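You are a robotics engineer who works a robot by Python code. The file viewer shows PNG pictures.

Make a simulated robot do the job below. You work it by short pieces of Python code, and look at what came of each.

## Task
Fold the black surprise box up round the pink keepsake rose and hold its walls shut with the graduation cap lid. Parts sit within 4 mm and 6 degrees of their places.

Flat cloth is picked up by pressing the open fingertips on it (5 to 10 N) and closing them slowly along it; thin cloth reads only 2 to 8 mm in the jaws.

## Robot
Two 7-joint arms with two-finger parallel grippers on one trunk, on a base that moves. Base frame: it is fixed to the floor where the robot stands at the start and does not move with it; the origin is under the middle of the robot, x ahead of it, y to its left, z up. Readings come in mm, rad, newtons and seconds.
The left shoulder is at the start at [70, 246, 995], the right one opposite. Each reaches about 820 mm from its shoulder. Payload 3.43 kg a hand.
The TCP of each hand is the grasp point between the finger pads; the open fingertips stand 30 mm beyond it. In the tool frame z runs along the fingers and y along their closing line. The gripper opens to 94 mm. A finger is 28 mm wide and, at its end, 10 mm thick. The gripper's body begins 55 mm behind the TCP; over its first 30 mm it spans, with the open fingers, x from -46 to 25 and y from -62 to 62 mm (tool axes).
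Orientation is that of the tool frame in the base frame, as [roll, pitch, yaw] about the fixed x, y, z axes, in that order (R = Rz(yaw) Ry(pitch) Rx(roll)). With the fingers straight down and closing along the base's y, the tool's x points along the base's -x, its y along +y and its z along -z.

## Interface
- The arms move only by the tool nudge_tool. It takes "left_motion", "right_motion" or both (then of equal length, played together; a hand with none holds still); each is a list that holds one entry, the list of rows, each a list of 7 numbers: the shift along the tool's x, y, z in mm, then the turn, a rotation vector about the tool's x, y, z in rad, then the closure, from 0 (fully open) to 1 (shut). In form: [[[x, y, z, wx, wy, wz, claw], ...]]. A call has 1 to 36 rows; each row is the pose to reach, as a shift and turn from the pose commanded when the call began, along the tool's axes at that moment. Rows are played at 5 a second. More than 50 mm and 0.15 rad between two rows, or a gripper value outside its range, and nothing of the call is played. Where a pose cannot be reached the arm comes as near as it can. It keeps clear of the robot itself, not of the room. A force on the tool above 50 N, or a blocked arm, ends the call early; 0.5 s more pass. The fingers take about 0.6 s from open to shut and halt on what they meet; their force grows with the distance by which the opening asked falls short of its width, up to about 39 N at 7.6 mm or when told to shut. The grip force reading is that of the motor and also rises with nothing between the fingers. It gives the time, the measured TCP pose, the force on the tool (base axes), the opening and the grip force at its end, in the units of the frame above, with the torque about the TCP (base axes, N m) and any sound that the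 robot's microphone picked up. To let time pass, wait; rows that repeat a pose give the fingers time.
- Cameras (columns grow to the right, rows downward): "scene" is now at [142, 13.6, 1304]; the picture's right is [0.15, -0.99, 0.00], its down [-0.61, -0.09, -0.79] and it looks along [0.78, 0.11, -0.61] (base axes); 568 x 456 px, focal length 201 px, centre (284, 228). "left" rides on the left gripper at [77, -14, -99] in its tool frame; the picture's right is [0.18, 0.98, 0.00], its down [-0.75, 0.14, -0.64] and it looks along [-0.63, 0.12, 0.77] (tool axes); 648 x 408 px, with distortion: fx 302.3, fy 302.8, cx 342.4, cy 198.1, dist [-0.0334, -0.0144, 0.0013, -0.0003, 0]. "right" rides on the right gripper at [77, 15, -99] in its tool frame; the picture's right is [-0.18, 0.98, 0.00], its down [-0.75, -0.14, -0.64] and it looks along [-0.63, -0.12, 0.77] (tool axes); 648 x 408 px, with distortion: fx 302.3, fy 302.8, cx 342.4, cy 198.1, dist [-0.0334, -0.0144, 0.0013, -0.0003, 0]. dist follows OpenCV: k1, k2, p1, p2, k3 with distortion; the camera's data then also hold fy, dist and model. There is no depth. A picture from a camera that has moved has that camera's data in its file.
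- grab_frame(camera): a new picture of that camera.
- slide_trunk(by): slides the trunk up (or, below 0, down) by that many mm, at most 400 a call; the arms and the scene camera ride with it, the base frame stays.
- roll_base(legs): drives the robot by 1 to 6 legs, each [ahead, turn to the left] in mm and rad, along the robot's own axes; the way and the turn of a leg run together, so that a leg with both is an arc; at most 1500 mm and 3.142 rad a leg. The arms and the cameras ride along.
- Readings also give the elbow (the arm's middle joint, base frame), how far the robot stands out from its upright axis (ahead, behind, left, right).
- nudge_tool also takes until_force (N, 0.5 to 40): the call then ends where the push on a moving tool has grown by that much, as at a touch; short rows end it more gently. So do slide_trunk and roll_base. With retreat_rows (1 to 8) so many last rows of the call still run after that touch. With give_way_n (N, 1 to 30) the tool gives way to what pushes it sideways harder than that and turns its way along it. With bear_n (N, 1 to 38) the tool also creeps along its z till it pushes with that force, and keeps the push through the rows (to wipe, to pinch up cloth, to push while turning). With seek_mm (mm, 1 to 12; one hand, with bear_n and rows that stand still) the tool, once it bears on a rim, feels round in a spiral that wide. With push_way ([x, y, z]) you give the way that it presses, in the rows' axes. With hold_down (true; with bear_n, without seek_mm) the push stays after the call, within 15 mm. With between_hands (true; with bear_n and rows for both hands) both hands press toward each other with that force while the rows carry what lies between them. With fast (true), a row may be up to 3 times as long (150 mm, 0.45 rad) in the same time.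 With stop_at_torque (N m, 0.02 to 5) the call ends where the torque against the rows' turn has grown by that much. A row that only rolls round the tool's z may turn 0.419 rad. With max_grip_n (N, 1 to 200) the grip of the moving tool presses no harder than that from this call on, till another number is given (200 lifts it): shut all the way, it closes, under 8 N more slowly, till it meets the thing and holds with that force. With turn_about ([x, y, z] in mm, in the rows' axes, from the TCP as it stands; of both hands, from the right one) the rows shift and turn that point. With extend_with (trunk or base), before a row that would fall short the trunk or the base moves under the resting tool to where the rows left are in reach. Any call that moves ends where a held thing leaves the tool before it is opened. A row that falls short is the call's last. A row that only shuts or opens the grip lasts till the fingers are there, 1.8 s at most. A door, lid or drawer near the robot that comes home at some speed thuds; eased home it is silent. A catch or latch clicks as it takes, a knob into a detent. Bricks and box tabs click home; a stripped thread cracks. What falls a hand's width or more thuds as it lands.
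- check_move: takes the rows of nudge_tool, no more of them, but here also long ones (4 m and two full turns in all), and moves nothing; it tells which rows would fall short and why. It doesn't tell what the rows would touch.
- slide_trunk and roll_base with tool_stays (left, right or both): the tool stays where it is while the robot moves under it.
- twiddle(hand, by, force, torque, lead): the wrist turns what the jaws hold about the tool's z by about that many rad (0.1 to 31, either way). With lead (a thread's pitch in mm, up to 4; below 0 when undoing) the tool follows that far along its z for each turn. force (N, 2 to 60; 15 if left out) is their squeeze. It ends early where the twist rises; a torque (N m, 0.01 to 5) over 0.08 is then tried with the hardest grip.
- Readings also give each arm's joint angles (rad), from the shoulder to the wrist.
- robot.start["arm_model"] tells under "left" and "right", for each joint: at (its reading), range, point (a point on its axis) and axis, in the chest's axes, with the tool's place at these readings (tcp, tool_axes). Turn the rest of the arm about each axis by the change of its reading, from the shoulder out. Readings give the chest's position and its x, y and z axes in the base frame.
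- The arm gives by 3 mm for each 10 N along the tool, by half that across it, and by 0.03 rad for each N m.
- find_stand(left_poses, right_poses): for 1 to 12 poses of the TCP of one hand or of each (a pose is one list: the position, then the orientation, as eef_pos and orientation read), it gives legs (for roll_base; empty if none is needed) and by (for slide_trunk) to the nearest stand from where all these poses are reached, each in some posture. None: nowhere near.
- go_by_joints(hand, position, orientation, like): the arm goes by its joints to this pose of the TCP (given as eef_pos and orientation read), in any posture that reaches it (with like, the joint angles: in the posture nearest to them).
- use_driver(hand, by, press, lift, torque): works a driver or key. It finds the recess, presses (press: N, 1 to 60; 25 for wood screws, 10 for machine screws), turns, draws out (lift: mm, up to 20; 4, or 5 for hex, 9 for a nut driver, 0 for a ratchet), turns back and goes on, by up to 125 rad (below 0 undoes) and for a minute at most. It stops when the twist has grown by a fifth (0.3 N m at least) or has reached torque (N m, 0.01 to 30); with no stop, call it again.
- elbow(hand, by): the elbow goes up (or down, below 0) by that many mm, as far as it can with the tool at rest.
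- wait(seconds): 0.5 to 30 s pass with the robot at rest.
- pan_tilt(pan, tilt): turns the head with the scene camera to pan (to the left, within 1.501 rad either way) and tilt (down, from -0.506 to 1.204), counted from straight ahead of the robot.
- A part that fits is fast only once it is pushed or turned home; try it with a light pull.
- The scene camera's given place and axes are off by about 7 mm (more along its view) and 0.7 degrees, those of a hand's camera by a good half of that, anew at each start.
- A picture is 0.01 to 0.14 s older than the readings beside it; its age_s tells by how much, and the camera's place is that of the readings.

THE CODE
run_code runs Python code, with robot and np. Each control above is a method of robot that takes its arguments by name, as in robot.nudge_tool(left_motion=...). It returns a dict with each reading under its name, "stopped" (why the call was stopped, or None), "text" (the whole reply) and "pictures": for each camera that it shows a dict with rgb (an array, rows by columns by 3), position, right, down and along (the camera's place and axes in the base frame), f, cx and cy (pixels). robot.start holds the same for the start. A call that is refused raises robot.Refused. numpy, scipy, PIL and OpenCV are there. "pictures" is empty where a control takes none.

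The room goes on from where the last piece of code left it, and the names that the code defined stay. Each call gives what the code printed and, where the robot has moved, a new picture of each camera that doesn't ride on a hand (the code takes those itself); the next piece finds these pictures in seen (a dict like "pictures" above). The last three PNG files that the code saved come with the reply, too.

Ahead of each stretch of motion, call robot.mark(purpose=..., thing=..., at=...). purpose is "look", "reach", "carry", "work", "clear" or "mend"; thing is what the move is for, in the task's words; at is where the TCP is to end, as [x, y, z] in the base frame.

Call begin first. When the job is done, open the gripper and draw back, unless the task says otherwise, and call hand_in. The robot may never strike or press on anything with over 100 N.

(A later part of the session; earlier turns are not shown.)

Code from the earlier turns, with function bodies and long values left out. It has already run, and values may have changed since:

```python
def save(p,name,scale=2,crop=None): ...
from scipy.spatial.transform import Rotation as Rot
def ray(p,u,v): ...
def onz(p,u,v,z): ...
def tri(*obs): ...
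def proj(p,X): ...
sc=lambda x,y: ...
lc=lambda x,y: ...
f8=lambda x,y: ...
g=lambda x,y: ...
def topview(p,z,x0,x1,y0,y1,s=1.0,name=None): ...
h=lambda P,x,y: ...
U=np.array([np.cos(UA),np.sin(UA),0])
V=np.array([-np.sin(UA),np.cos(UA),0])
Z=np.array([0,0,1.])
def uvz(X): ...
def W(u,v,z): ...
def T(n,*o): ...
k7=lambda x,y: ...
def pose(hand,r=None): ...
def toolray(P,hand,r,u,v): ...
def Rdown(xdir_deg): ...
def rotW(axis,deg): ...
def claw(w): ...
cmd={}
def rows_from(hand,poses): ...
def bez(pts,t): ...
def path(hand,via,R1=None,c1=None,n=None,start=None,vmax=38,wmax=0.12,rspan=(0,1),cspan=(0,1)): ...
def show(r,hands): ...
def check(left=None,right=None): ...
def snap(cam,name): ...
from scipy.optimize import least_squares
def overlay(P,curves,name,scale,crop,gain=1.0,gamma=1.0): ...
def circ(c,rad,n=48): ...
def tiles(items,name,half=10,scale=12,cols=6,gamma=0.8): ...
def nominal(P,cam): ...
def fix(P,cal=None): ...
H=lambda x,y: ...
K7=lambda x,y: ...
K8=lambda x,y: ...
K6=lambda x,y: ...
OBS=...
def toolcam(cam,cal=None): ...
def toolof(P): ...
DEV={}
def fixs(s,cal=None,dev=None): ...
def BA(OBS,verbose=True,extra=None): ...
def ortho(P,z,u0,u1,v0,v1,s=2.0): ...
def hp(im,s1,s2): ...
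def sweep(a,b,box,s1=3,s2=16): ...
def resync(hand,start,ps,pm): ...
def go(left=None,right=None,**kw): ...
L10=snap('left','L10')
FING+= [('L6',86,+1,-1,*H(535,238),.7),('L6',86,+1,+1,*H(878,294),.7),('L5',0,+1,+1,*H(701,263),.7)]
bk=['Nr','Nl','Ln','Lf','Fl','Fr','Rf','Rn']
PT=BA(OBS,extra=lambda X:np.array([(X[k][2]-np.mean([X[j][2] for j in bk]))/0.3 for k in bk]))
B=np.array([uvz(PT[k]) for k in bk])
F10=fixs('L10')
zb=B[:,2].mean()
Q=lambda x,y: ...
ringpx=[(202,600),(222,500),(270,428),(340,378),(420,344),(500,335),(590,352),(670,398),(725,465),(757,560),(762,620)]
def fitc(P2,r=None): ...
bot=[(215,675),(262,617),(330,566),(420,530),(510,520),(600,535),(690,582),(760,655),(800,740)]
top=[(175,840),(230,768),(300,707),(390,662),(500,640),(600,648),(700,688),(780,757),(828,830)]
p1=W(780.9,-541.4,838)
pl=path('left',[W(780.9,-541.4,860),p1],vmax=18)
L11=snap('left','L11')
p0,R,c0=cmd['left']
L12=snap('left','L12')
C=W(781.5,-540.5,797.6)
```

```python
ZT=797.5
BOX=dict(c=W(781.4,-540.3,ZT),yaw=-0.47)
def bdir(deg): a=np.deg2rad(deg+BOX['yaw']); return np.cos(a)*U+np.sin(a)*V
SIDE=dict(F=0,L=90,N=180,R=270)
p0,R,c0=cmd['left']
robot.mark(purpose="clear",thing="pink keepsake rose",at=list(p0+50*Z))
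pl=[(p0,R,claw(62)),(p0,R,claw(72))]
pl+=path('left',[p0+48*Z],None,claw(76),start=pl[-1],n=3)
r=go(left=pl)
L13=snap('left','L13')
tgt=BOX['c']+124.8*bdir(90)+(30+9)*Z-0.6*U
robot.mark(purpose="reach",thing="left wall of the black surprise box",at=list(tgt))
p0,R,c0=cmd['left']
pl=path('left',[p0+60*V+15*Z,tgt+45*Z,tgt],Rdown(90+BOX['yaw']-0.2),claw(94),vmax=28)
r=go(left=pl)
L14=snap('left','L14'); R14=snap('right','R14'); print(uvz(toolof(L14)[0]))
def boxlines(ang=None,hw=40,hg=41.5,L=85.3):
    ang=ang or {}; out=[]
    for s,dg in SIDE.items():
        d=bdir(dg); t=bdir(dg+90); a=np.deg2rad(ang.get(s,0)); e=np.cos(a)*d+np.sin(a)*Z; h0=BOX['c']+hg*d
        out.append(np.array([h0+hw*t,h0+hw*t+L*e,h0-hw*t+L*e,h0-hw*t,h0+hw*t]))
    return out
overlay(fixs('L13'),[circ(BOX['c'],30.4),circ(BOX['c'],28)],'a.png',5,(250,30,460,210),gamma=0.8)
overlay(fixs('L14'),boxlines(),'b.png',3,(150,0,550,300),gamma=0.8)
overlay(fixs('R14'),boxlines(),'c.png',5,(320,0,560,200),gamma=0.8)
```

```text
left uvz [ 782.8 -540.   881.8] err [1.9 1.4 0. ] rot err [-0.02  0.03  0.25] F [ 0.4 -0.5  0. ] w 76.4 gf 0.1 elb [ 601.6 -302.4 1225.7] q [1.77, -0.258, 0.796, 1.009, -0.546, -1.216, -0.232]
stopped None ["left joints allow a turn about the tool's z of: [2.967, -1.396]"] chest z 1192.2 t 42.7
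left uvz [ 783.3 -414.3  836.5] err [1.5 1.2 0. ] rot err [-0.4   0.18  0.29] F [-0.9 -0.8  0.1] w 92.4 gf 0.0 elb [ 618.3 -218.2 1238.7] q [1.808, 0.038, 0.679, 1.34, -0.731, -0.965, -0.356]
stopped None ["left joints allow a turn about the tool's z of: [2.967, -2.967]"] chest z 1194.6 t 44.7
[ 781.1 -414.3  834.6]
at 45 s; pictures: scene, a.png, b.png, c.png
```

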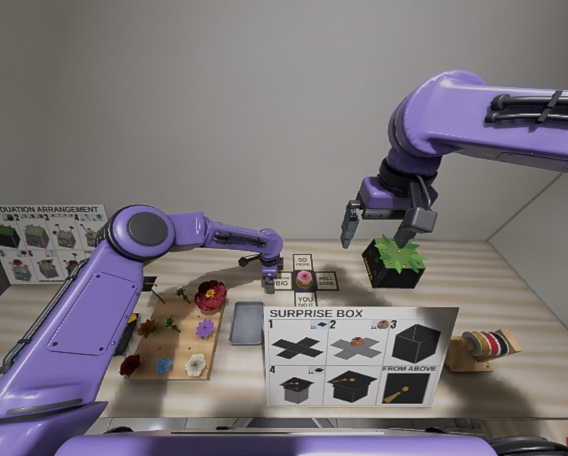

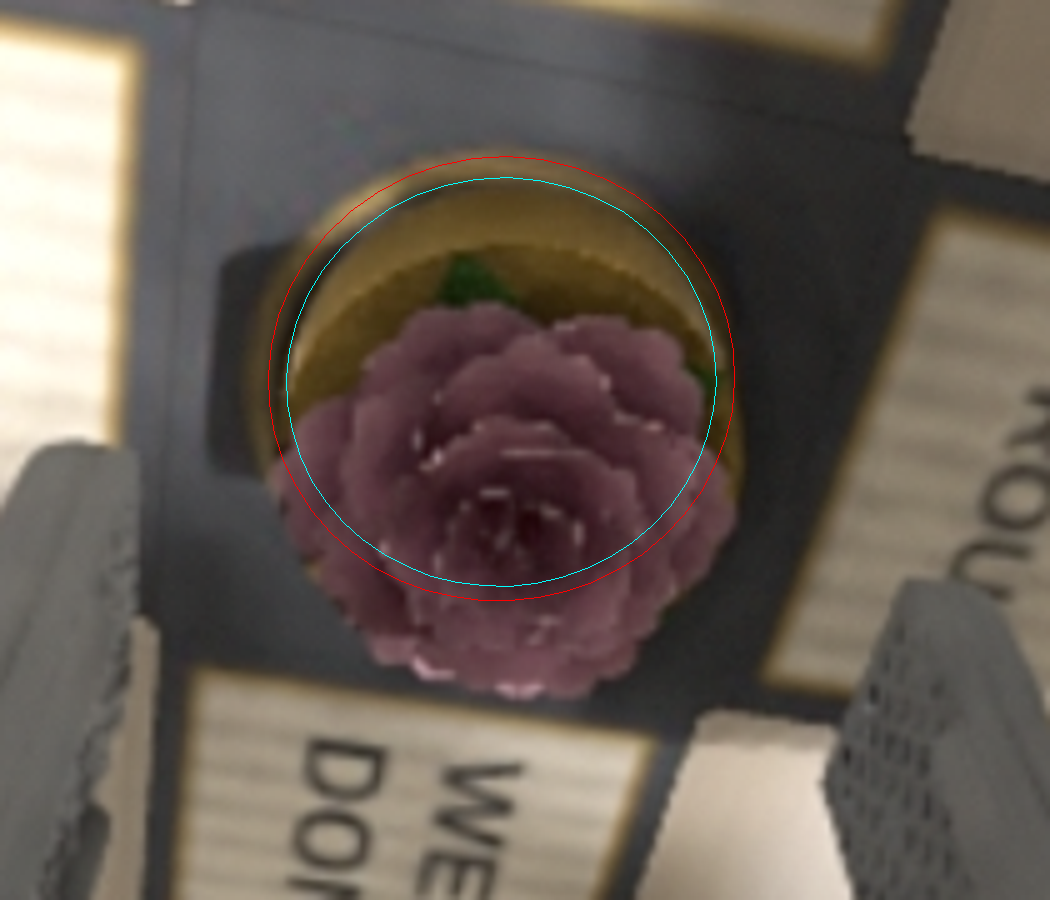

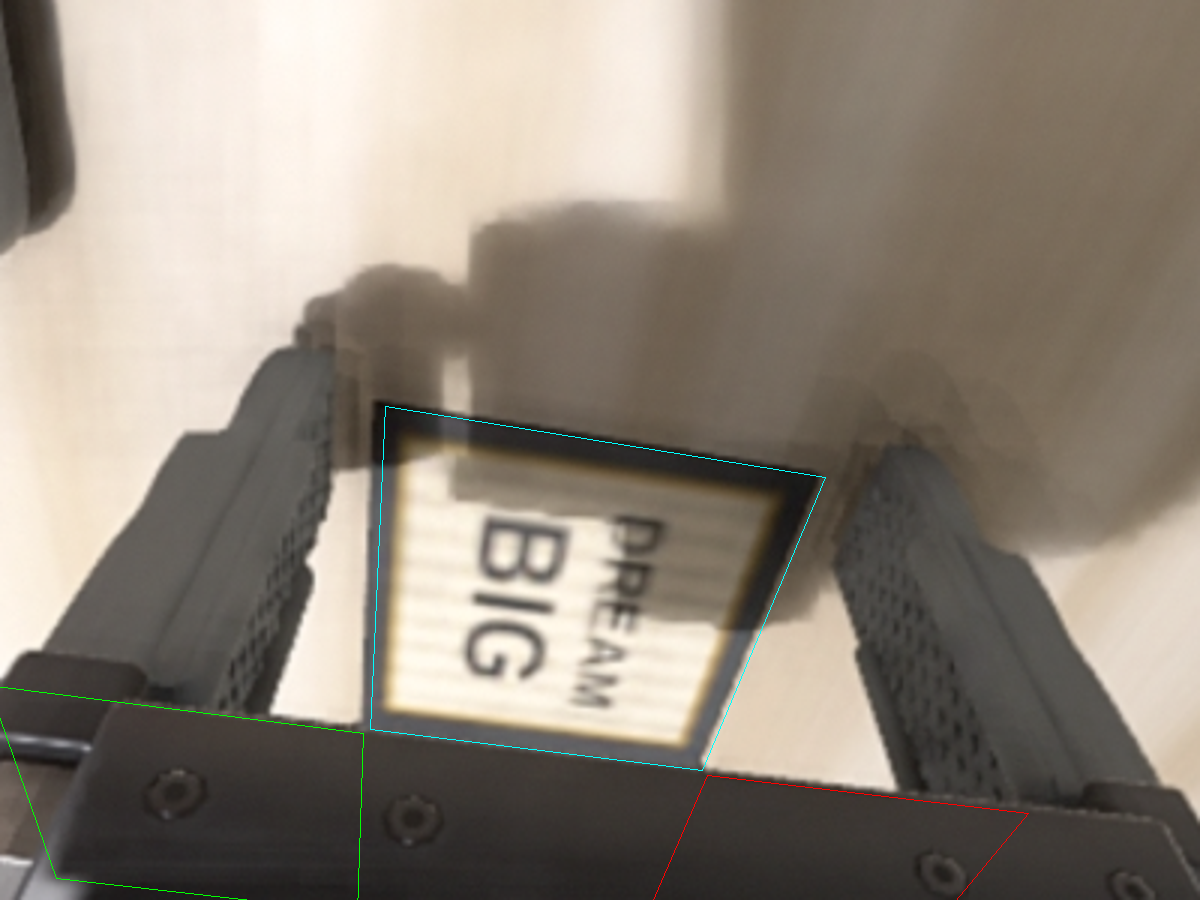

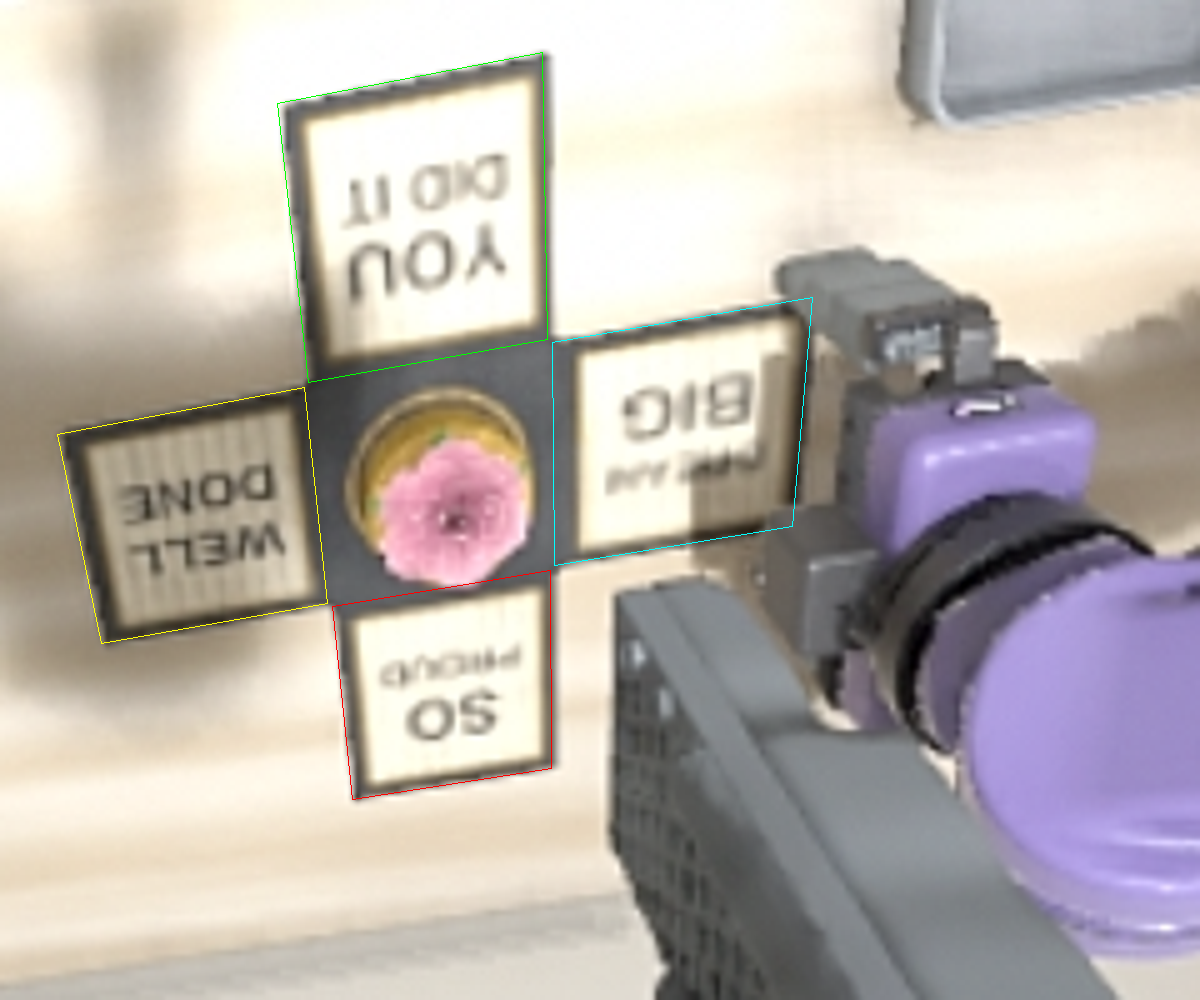

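```python
def mom(r,hd): return uvz(np.array(r[hd+'_moment'])*1000)
p0,R,c0=cmd['left']
r=go(left=[(p0-3*Z,R,c0),(p0-5*Z,R,c0),(p0-5*Z,R,c0),(p0-5*Z,R,c0),(p0-5*Z,R,c0)],bear_n=4)
print(mom(r,'left')); print(r['text'])
L15=snap('left','L15'); print(uvz(toolof(L15)[0]))
overlay(fixs('L15'),boxlines(),'b.png',4,(220,70,480,270),gamma=0.8)
```

```text
left uvz [ 782.1 -415.1  830.3] err [ 0.3  0.4 -1.2] rot err [-0.02  0.03  0.52] F [ 0.4 -0.6  3.1] w 92.4 gf 0.1 elb [ 617.4 -217.9 1236.3] q [1.794, 0.028, 0.672, 1.325, -0.737, -0.955, -0.358]
stopped None ["left joints allow a turn about the tool's z of: [2.793, -2.793]"] chest z 1194.3 t 45.9
[ 47.7 210.1 -30. ]
time_s: 45.9
left_eef_pos: [879.5, 102.4, 830.3]
left_orientation: [-3.141, 0.0, 2.172]
left_contact_force: [0.7, -0.3, 3.1]
left_mean force: [-0.22, 0.37, 5.04]
left_moment: [-0.08, 0.2, -0.03]
left_grip_width: 92.4
left_gripper_force: 0.1
left_joint angles: [1.794, 0.028, 0.672, 1.325, -0.737, -0.955, -0.358]
left_elbow: [631.9, 171.2, 1236.3]
right_eef_pos: [885.9, -154.0, 1223.8]
right_orientation: [3.14, 0.001, -2.547]
right_contact_force: [0.4, -0.8, -0.5]
right_mean force: [-0.21, -0.1, -0.12]
right_moment: [0.01, 0.01, 0.02]
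right_grip_width: 93.9
right_gripper_force: 0.0
right_joint angles: [2.922, 0.654, 0.719, 1.991, -0.093, -1.759, 1.361]
right_elbow: [818.4, -480.9, 1427.3]
left joints allow a turn about the tool's z of: [2.793, -2.793]
trunk travel left (down, up): [-773.0, 67.0]
robot x, y, heading: [470.2, -223.4, 0.592]
stands out: [587.0, 272.0, 314.0, 485.0]
chest position: [468.0, -225.0, 1194.3]
chest axes: [[0.8287, 0.5597, 0.0005], [-0.5597, 0.8287, 0.0001], [-0.0004, -0.0004, 1.0]]
head pan, tilt: [0.002, 0.801]
[ 783.  -414.9  830.1]
at 46 s; pictures: scene, b.png
```

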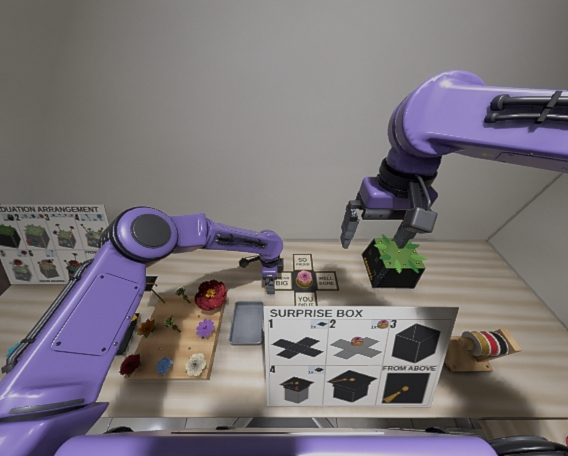

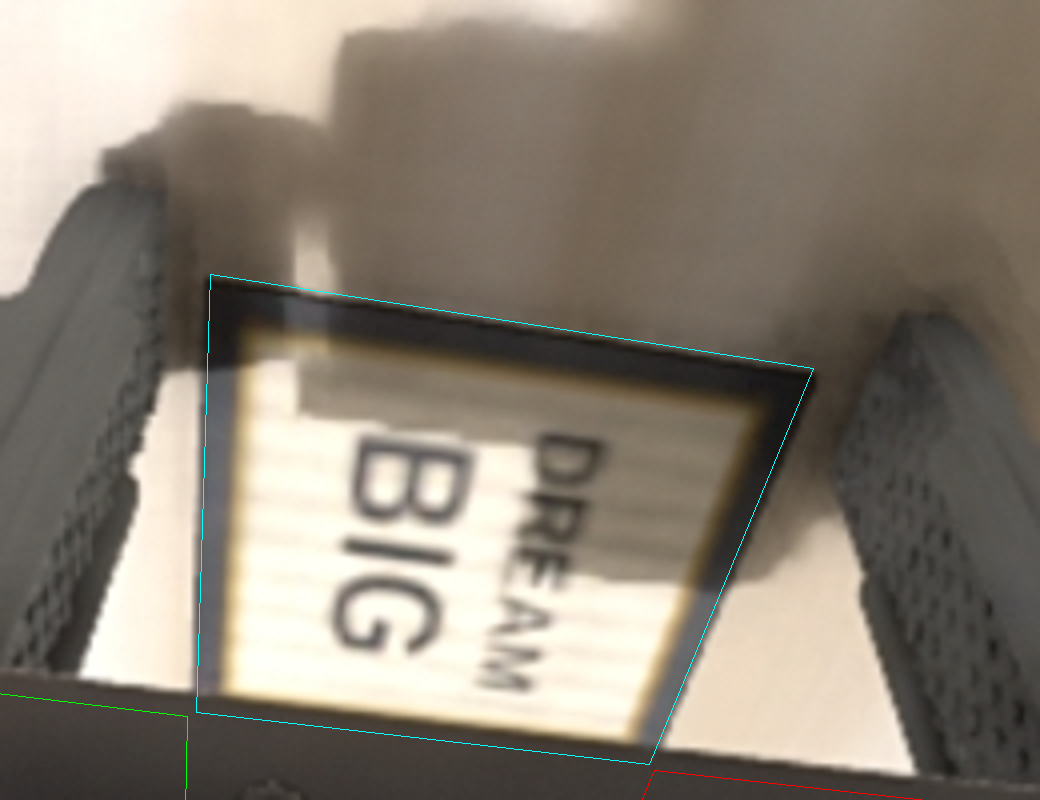

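```python
p0,R,c0=cmd['left']; p0=p0.copy(); p0[2]=829.0; cmd['left'][0]=p0
R2=rotW(V,0.35)@rotW(U,0.15)@rotW(Z,-0.3)@R
r=go(left=[(p0,R2,c0),(p0,R2,c0),(p0,R2,claw(86)),(p0,R2,claw(86)),(p0,R2,claw(86))],bear_n=5,max_grip_n=8)
print(mom(r,'left'),r.get('left_mean force'))
```

```text
left uvz [ 782.7 -415.4  830.6] err [0.9 0.1 1.6] rot err [ 0.1  -0.31  0.24] F [-0.1  1.8  5.7] w 86.4 gf 0.0 elb [ 617.4 -217.9 1236.3] q [1.794, 0.026, 0.672, 1.323, -0.735, -0.958, -0.365]
stopped None ["left joints allow a turn about the tool's z of: [2.793, -2.793]"] chest z 1194.3 t 47.5
[ -59.1 -226.5  -10. ] [-0.8, -0.01, 5.16]
at 48 s; pictures: scene
```

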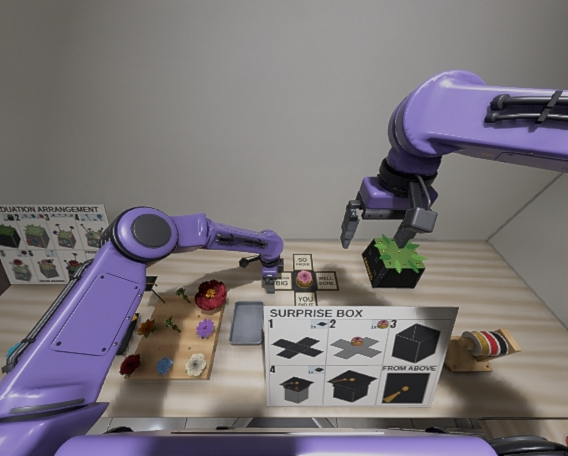

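```python
R3_=rotW(V,0.18)@rotW(U,0.07)@rotW(Z,-0.3)@R
r=go(left=[(p0,R3_,claw(w)) for w in (86,83,80,77,77,77)],bear_n=4,max_grip_n=7)
print(mom(r,'left'),r.get('left_mean force'))
L16=snap('left','L16'); print(uvz(toolof(L16)[0]))
overlay(fixs('L16'),boxlines(),'b.png',4,(220,70,480,270),gamma=0.8)
```

```text
left uvz [ 783.1 -415.7  829.2] err [ 1.3 -0.2  0.2] rot err [-0.05 -0.14  0.36] F [-0.8  0.6  3.9] w 80.9 gf 7.8 elb [ 614.8 -220.3 1238.8] q [1.796, 0.024, 0.67, 1.325, -0.735, -0.955, -0.363]
stopped None ["left joints allow a turn about the tool's z of: [2.793, -2.793]"] chest z 1194.3 t 49.1
[ -24.4 -141.1   50. ] [-0.49, 0.14, 3.79]
[ 783.6 -415.3  828.8]
at 49 s; pictures: scene, b.png
```

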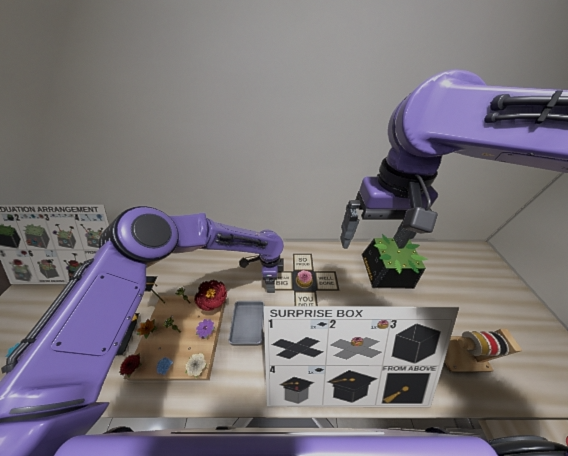

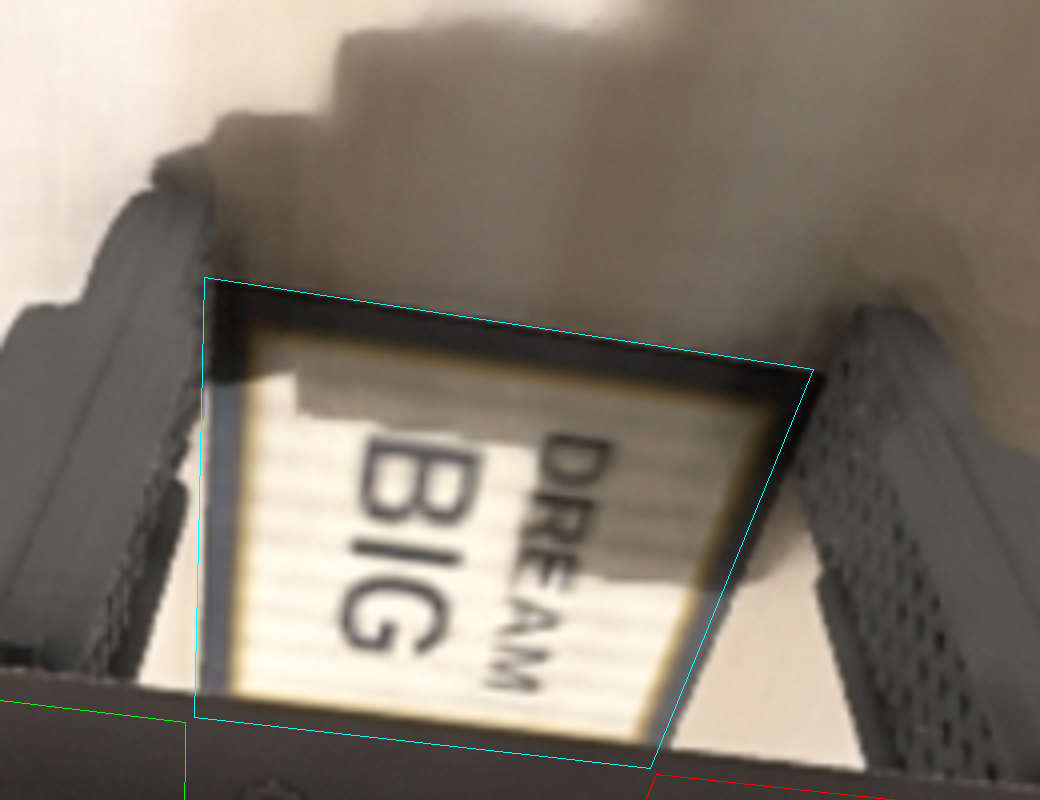

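```python
p0,R,c0=cmd['left']; p0=p0.copy(); p0[2]=828.4; cmd['left'][0]=p0
base=p0.copy(); base[2]=829.6
def arc(base,d,rho,th): a=np.deg2rad(th); return base+rho*((np.cos(a)-1)*d+np.sin(a)*Z)
robot.mark(purpose="work",thing="left wall of the black surprise box",at=list(arc(base,bdir(90),77.8,90)))
r=go(left=[(arc(base,bdir(90),77.8,th),R,c0) for th in (1,4,8,13,19,25)],max_grip_n=3.5)
print(mom(r,'left'))
L17=snap('left','L17'); R17=snap('right','R17'); print(uvz(toolof(L17)[0]))
overlay(fixs('L17'),boxlines(dict(L=25)),'b.png',3,(150,0,550,300),gamma=0.8)
overlay(fixs('R17'),boxlines(dict(L=25)),'c.png',5,(320,0,560,200),gamma=0.8)
```

```text
left uvz [ 781.8 -421.7  862.6] err [0.  1.1 0.1] rot err [ 0.09 -0.05 -0.1 ] F [0.1 0.4 0.4] w 81.2 gf 5.1 elb [ 616.1 -215.8 1257.7] q [1.873, 0.031, 0.693, 1.372, -0.691, -1.0, -0.351]
stopped None ["left joints allow a turn about the tool's z of: [2.967, -2.793]"] chest z 1195.3 t 50.7
[ -8.8 -30.4 -20. ]
[ 783.1 -421.8  861.4]
at 51 s; pictures: scene, b.png, c.png
```

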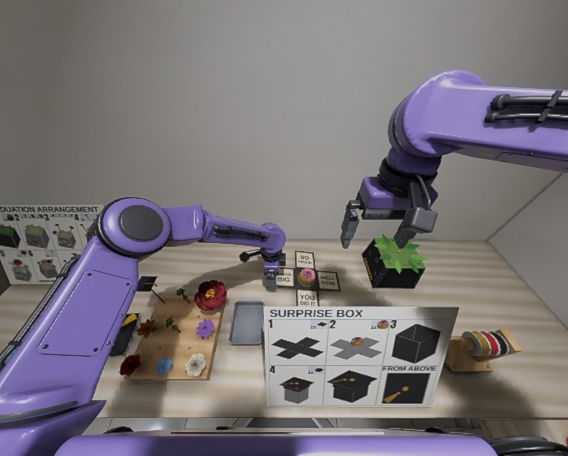

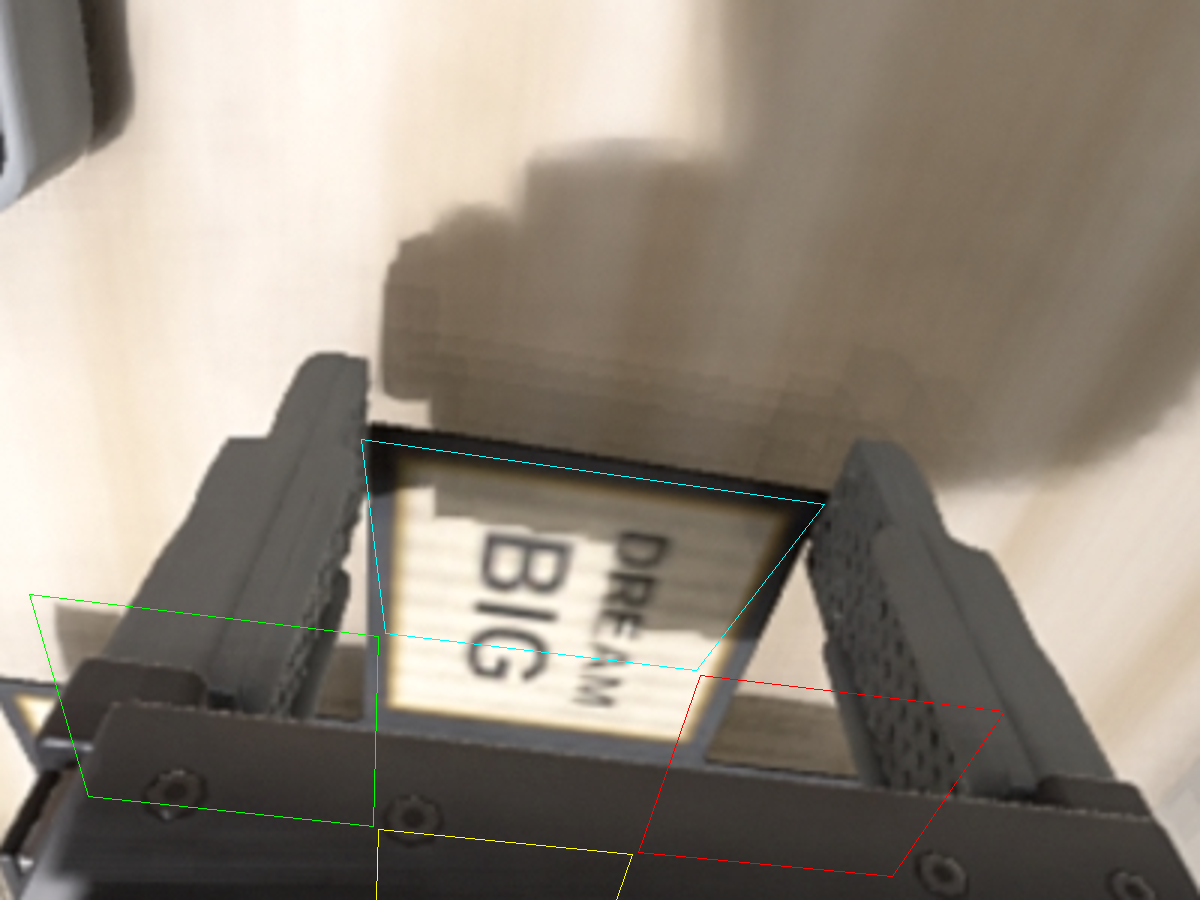

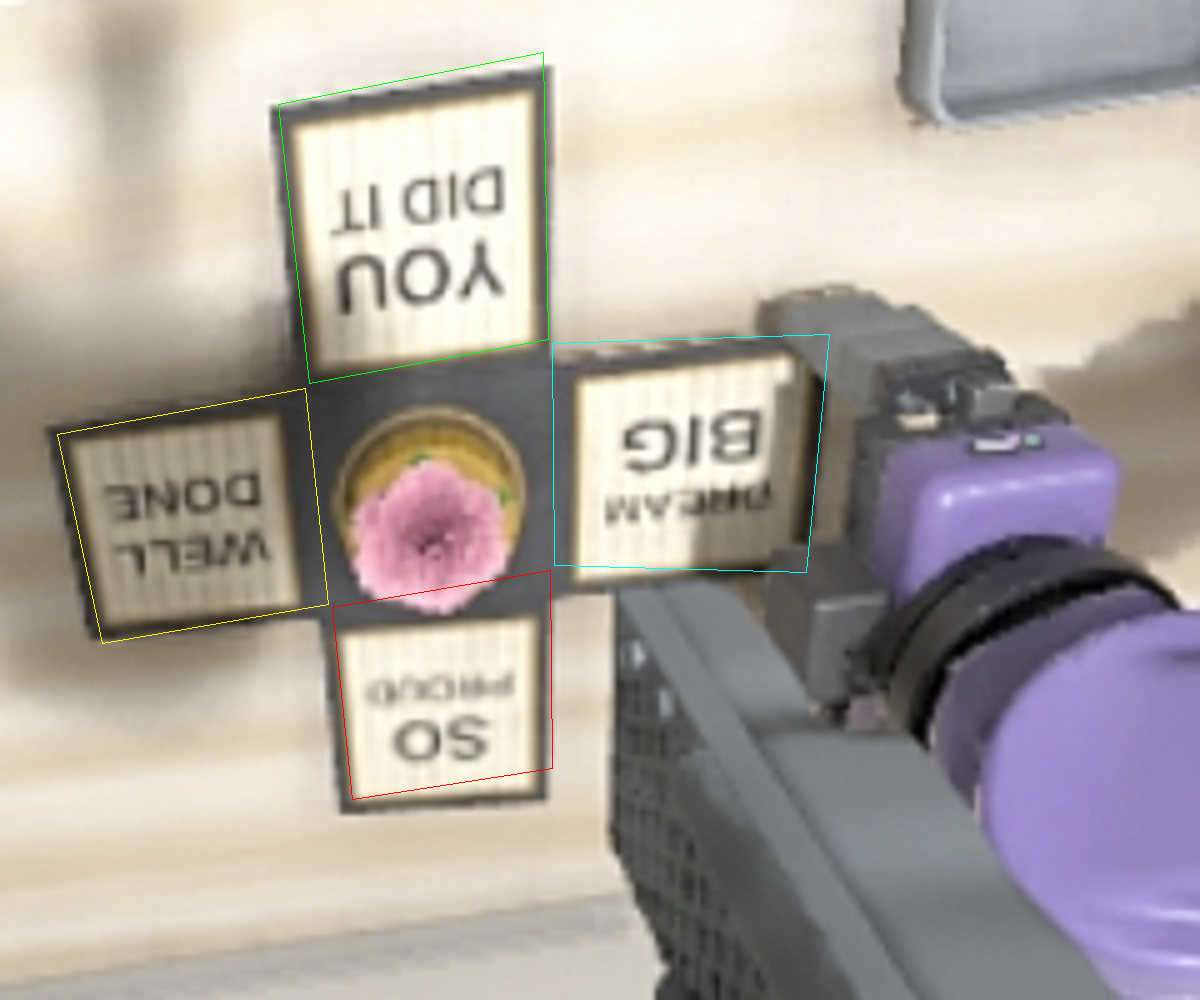

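```python
FR=fixs('R17'); FL=fixs('L17')
def netpts(x,hw=40.5,hg=41.5,L=85.3):
    # x: du,dv,dz, rotvec(3, deg, UVZ), angles F,L,N,R
    Rb=Rot.from_rotvec(np.deg2rad(x[3]*U+x[4]*V+x[5]*Z)).as_matrix(); c=BOX['c']+x[0]*U+x[1]*V+x[2]*Z; out={}
    for (s,dg),a in zip(SIDE.items(),np.deg2rad(x[6:10])):
        d=Rb@bdir(dg); t=Rb@bdir(dg+90); e=np.cos(a)*d+np.sin(a)*(Rb@Z); h0=c+hg*d
        out[s+'h+']=h0+hw*t; out[s+'h-']=h0-hw*t; out[s+'t+']=h0+hw*t+L*e; out[s+'t-']=h0-hw*t+L*e
    return out
def netlines(x):
    o=netpts(x); return [np.array([o[s+k] for k in('h+','t+','t-','h-','h+')]) for s in SIDE]
q5=lambda x,y:(320+x/5-.5,y/5-.5); q3=lambda x,y:(150+x/3-.5,y/3-.5)
obs=[(FR,'Nt+',q5(269,107)),(FR,'Nt-',q5(554,66)),(FR,'Rt-',q5(46,428)),(FR,'Rt+',q5(88,640)),(FR,'Ft-',q5(340,814)),(FR,'Ft+',q5(548,799)),(FR,'Lh+',q5(556,360)),(FR,'Lh-',q5(552,596)),
(FL,'Lt+',q3(368,422)),(FL,'Lt-',q3(832,491)),(FL,'Lh-',q3(706,762))]
def fitnet(obs,x0,sig):
    f=lambda x:np.r_[np.concatenate([proj(P,netpts(x)[k])[0]-uv for P,k,uv in obs])/0.7,(x-x0)/sig]
    s=least_squares(f,x0); print('fit',s.x.round(1),'res',(s.fun[:2*len(obs)]*.7).round(1).reshape(-1,2).tolist()); return s.x
x=fitnet(obs,np.array([0,0,15,7,0,0,0,0,0,0.]),np.array([10,10,10,10,3,3,3,10,3,10]))
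o=netpts(x); print({k:uvz(v).tolist() for k,v in o.items() if k[0] in 'LR'})
```

```text
fit [-0.8 -5.2 19.   8.4  0.3 -0.8 -1.3 -2.5 -0.8  0.1] res [[0.4, 0.4], [-0.4, 0.2], [0.2, 0.0], [0.3, 0.1], [-0.2, -0.1], [0.0, 0.3], [-0.1, 1.6], [0.3, 0.6], [-0.1, -0.3], [0.1, 0.2], [-1.5, -0.4]]
{'Lh+': [741.0, -503.5, 822.9], 'Lh-': [822.0, -505.3, 822.3], 'Lt+': [743.0, -418.7, 831.7], 'Lt-': [824.0, -420.5, 831.1], 'Rh+': [820.1, -587.4, 810.1], 'Rh-': [739.1, -585.6, 810.7], 'Rt+': [818.2, -671.8, 797.8], 'Rt-': [737.2, -670.0, 798.4]}
at 51 s; pictures: none, as the robot has not moved
```

```python
def about(p,R,piv_tool,axis,deg):
    q=p+R@np.array(piv_tool); R2=rotW(axis,deg)@R; return q-R2@np.array(piv_tool),R2
PIV=(-5.5,0,30)
p0,R,c0=cmd['left']
pl=[(p0,R,claw(76))]+[(*about(p0,R,PIV,bdir(0),a),claw(76)) for a in (2,6,11,16,19,20)]
print(check(left=pl))
r=go(left=pl,max_grip_n=10)
print(mom(r,'left'))
L18=snap('left','L18'); R18=snap('right','R18'); print(uvz(toolof(L18)[0]))
overlay(fixs('L18'),boxlines(dict(L=25)),'b.png',3,(150,0,550,300),gamma=0.8)
overlay(fixs('R18'),boxlines(dict(L=25)),'c.png',5,(320,0,560,200),gamma=0.8)
```

```text
every row is in reach
left uvz [ 783.4 -433.8  862.7] err [ 1.8 -0.4  0.2] rot err [ 0.04 -0.09  0.01] F [ 0.6 -0.3  0.4] w 80.7 gf 10.5 elb [ 598.7 -300.5 1238.6] q [1.826, -0.255, 0.592, 1.119, -0.538, -1.367, -0.166]
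stopped None ["left joints allow a turn about the tool's z of: [3.142, -1.047]"] chest z 1195.3 t 52.9
[-13.3  33.5  10. ]
[ 782.7 -432.5  862.3]
at 53 s; pictures: scene, b.png, c.png
```

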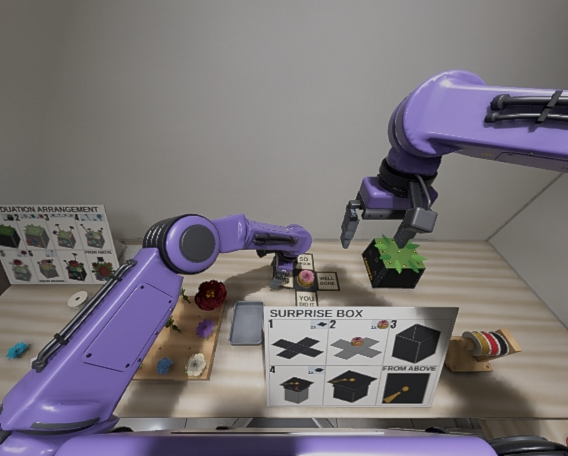

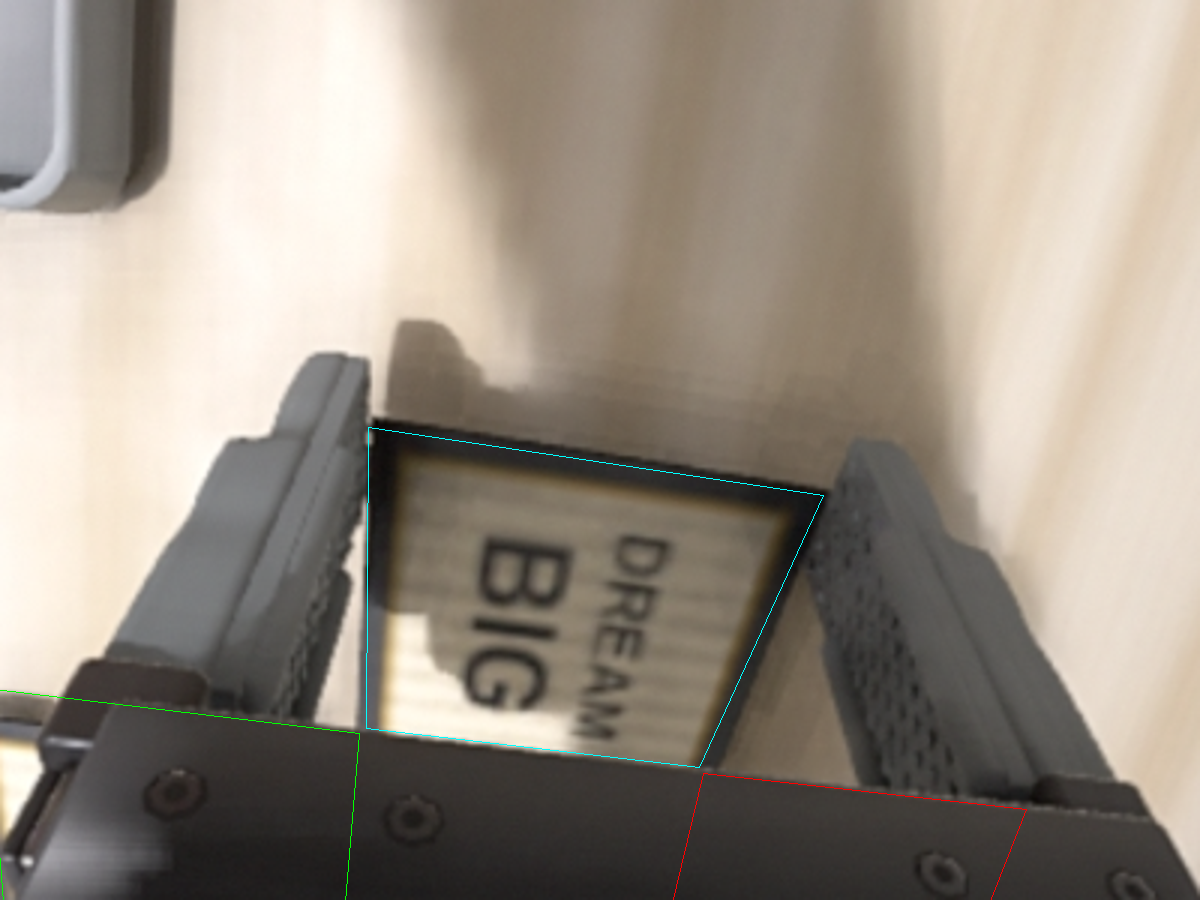

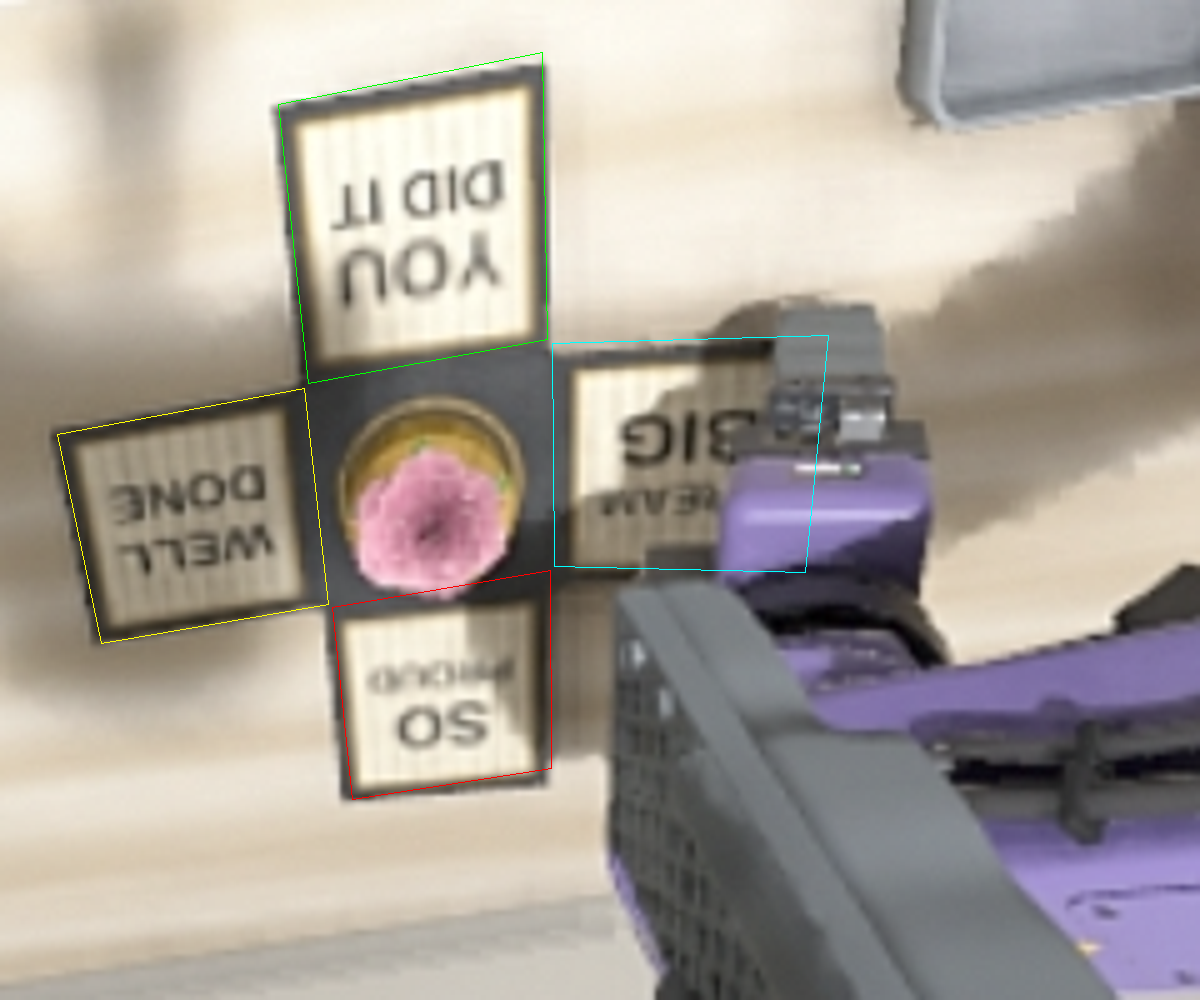

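```python
FR=fixs('R18'); FL=fixs('L18')
obs=[(FR,'Nt+',q5(274,107)),(FR,'Nt-',q5(546,63)),(FR,'Rt-',q5(50,428)),(FR,'Rt+',q5(94,639)),(FR,'Ft-',q5(343,803)),(FR,'Ft+',q5(549,781)),(FR,'Lh+',q5(550,353)),(FR,'Rh-',q5(299,390)),(FR,'Rh+',q5(323,611)),
(FL,'Lt+',q3(374,417)),(FL,'Lt-',q3(831,491))]
x=fitnet(obs,np.array([0,0,8,4,0,0,0,15,0,0.]),np.array([10,10,10,10,3,3,3,20,3,10]))
o=netpts(x); print({k:uvz(v).tolist() for k,v in o.items() if k[0] in 'LR'})
p,R=toolof(L18); print('tip in tool',[(R.T@(o[k]-p)).round(1) for k in('Lt+','Lt-','Lh+','Lh-')])
S18=snap('scene','S18'); overlay(fixs('S18'),netlines(x),'a.png',10,(250,235,350,310))
overlay(FL,netlines(x),'b.png',2,(0,0,648,408),gamma=0.8)
```

```text
fit [ 0.1 -2.7  6.1  4.3 -0.2 -0.5 -1.  13.2  1.  -0.2] res [[-0.3, 0.1], [0.1, -0.5], [0.3, 0.0], [0.1, 0.1], [-0.0, 0.1], [-0.2, 0.1], [0.3, 0.0], [-0.0, 0.1], [-0.4, -0.2], [0.0, 0.1], [0.1, -0.1]]
{'Lh+': [741.7, -500.9, 806.6], 'Lh-': [822.7, -502.3, 806.8], 'Lt+': [743.0, -419.6, 832.1], 'Lt-': [824.0, -420.9, 832.3], 'Rh+': [821.3, -585.1, 800.6], 'Rh-': [740.3, -583.7, 800.4], 'Rt+': [819.9, -670.1, 794.0], 'Rt-': [738.9, -668.7, 793.8]}
tip in tool [array([  1.2, -39.7,  32.8]), array([ 1.1, 41.3, 32. ]), array([-84. , -39.8,  28.9]), array([-84.1,  41.2,  28.2])]
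at 53 s; pictures: a.png, b.png
```

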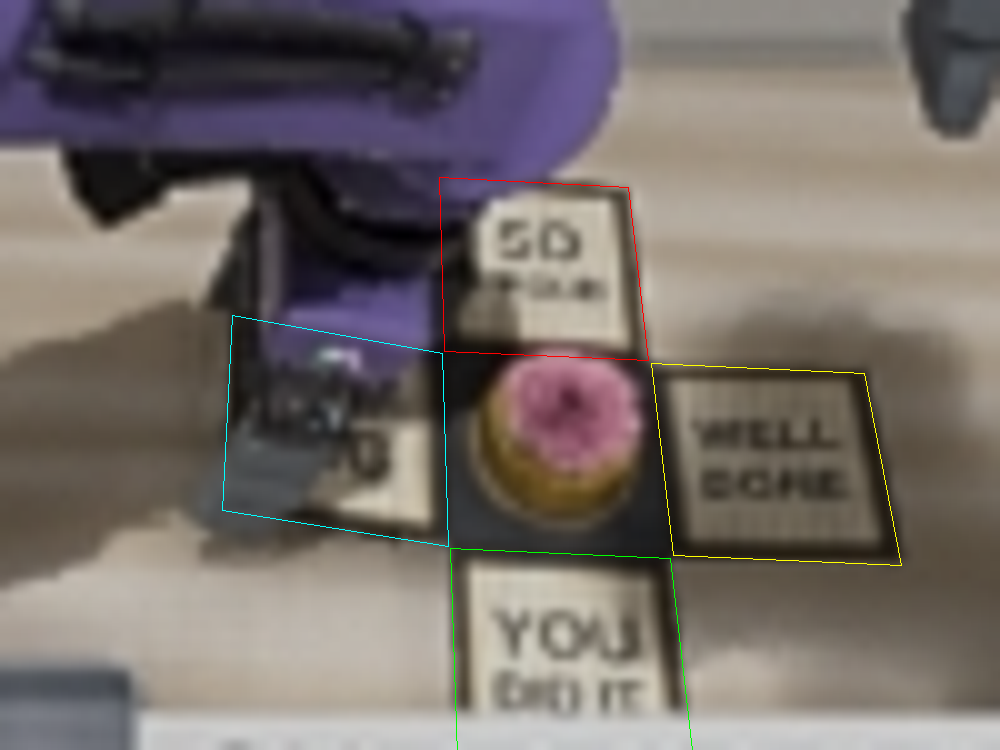

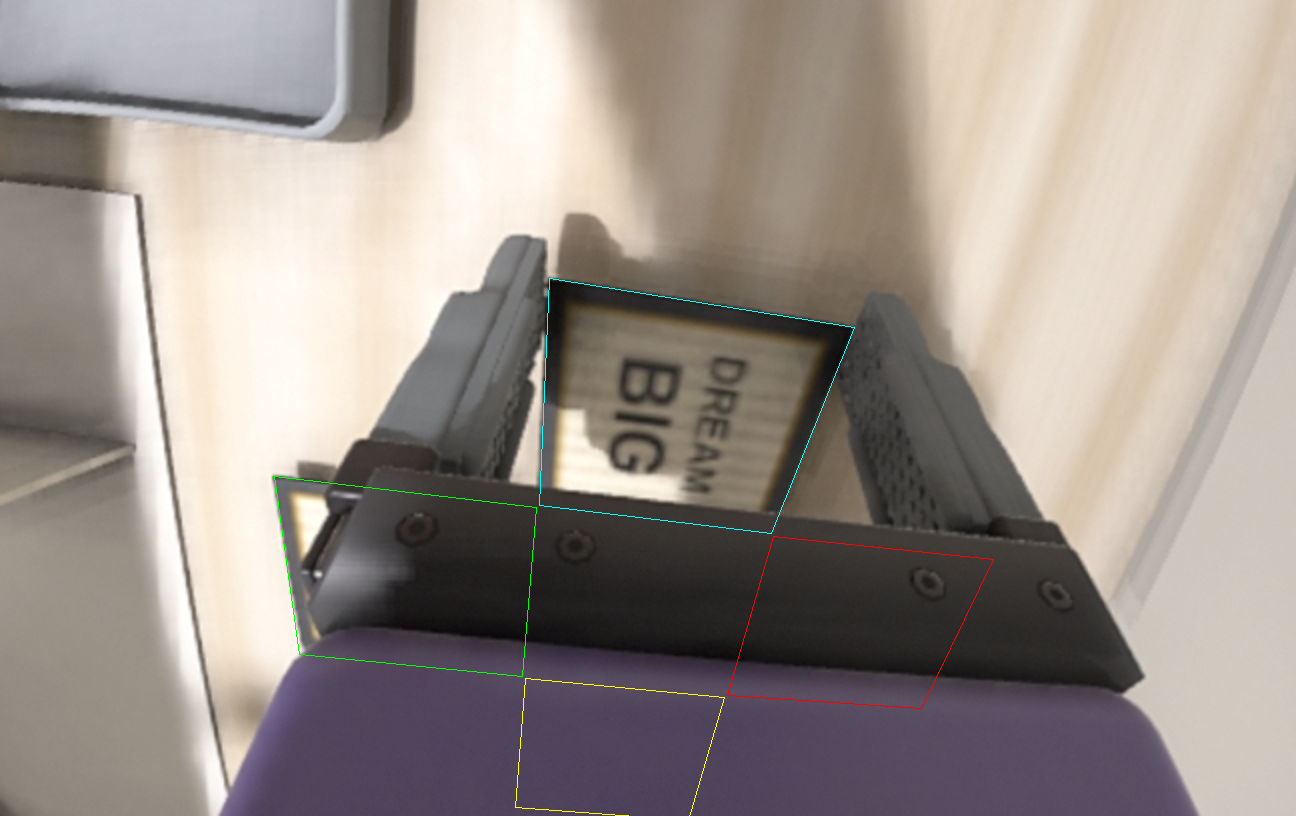

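```python
T('strut tip',(fixs('L18'),*H(133,452)),(fixs('L10'),*H(280,551)))
T('board TL',(fixs('S3'),*H(527,613)),(fixs('S1'),*H(628,451)),(fixs('S2'),*H(490,204)),(fixs('S0'),*g(48,205)[1:]))
T('board TR',(fixs('S3'),*H(918,614)),(fixs('S1'),*H(798,406)),(fixs('S0'),*g(826,40)[1:]))
print('foot',uvz(onz(fixs('L18'),*H(138,195),800)),uvz(onz(fixs('L18'),*H(230,790),800)))
print('edge',[uvz(onz(fixs('S3'),*H(*q),ZT)) for q in [(100,835),(568,835),(1000,835)]])
print('wall',[uvz(onz(fixs('L6'),*H(*q),ZT)) for q in [(1068,2),(925,298)]])
T('leaf',(fixs('R3'),*H(545,388)),(fixs('S3'),*H(748,480)))
T('green top corner',(fixs('R3'),*H(547,418)),(fixs('S3'),*H(748,476)))
save(S18,'a.png',3,(100,60,568,420))
```

```text
strut tip [ 876.1  173.7 1049.4] [0.3, 0.3] uvz [ 819.8 -354.5 1049.4]
board TL [ 709.5  -17.5 1067. ] [2.4, 9.0, 3.3, 4.7] uvz [ 574.1 -417.3 1067. ]
board TR [ 942.7 -365.3 1061.9] [0.7, 1.5, 0.8] uvz [ 568.5 -836.  1061.9]
foot [ 615.7 -416.7  800. ] [ 613.9 -666.8  800. ]
edge [array([406.7, 127.2, 797.5]), array([ 401.4, -458.9,  797.5]), array([  396.5, -1002. ,   797.5])]
wall [array([981.8,  12.8, 797.5]), array([981.2, -82.9, 797.5])]
leaf [1099.7 -163.4  989. ] [7.6, 7.6] uvz [ 812.4 -759.   989. ]
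green top corner [1202.4 -154.6  903.5] [0.5, 0.5] uvz [ 902.  -810.   903.5]
at 53 s; pictures: a.png
```

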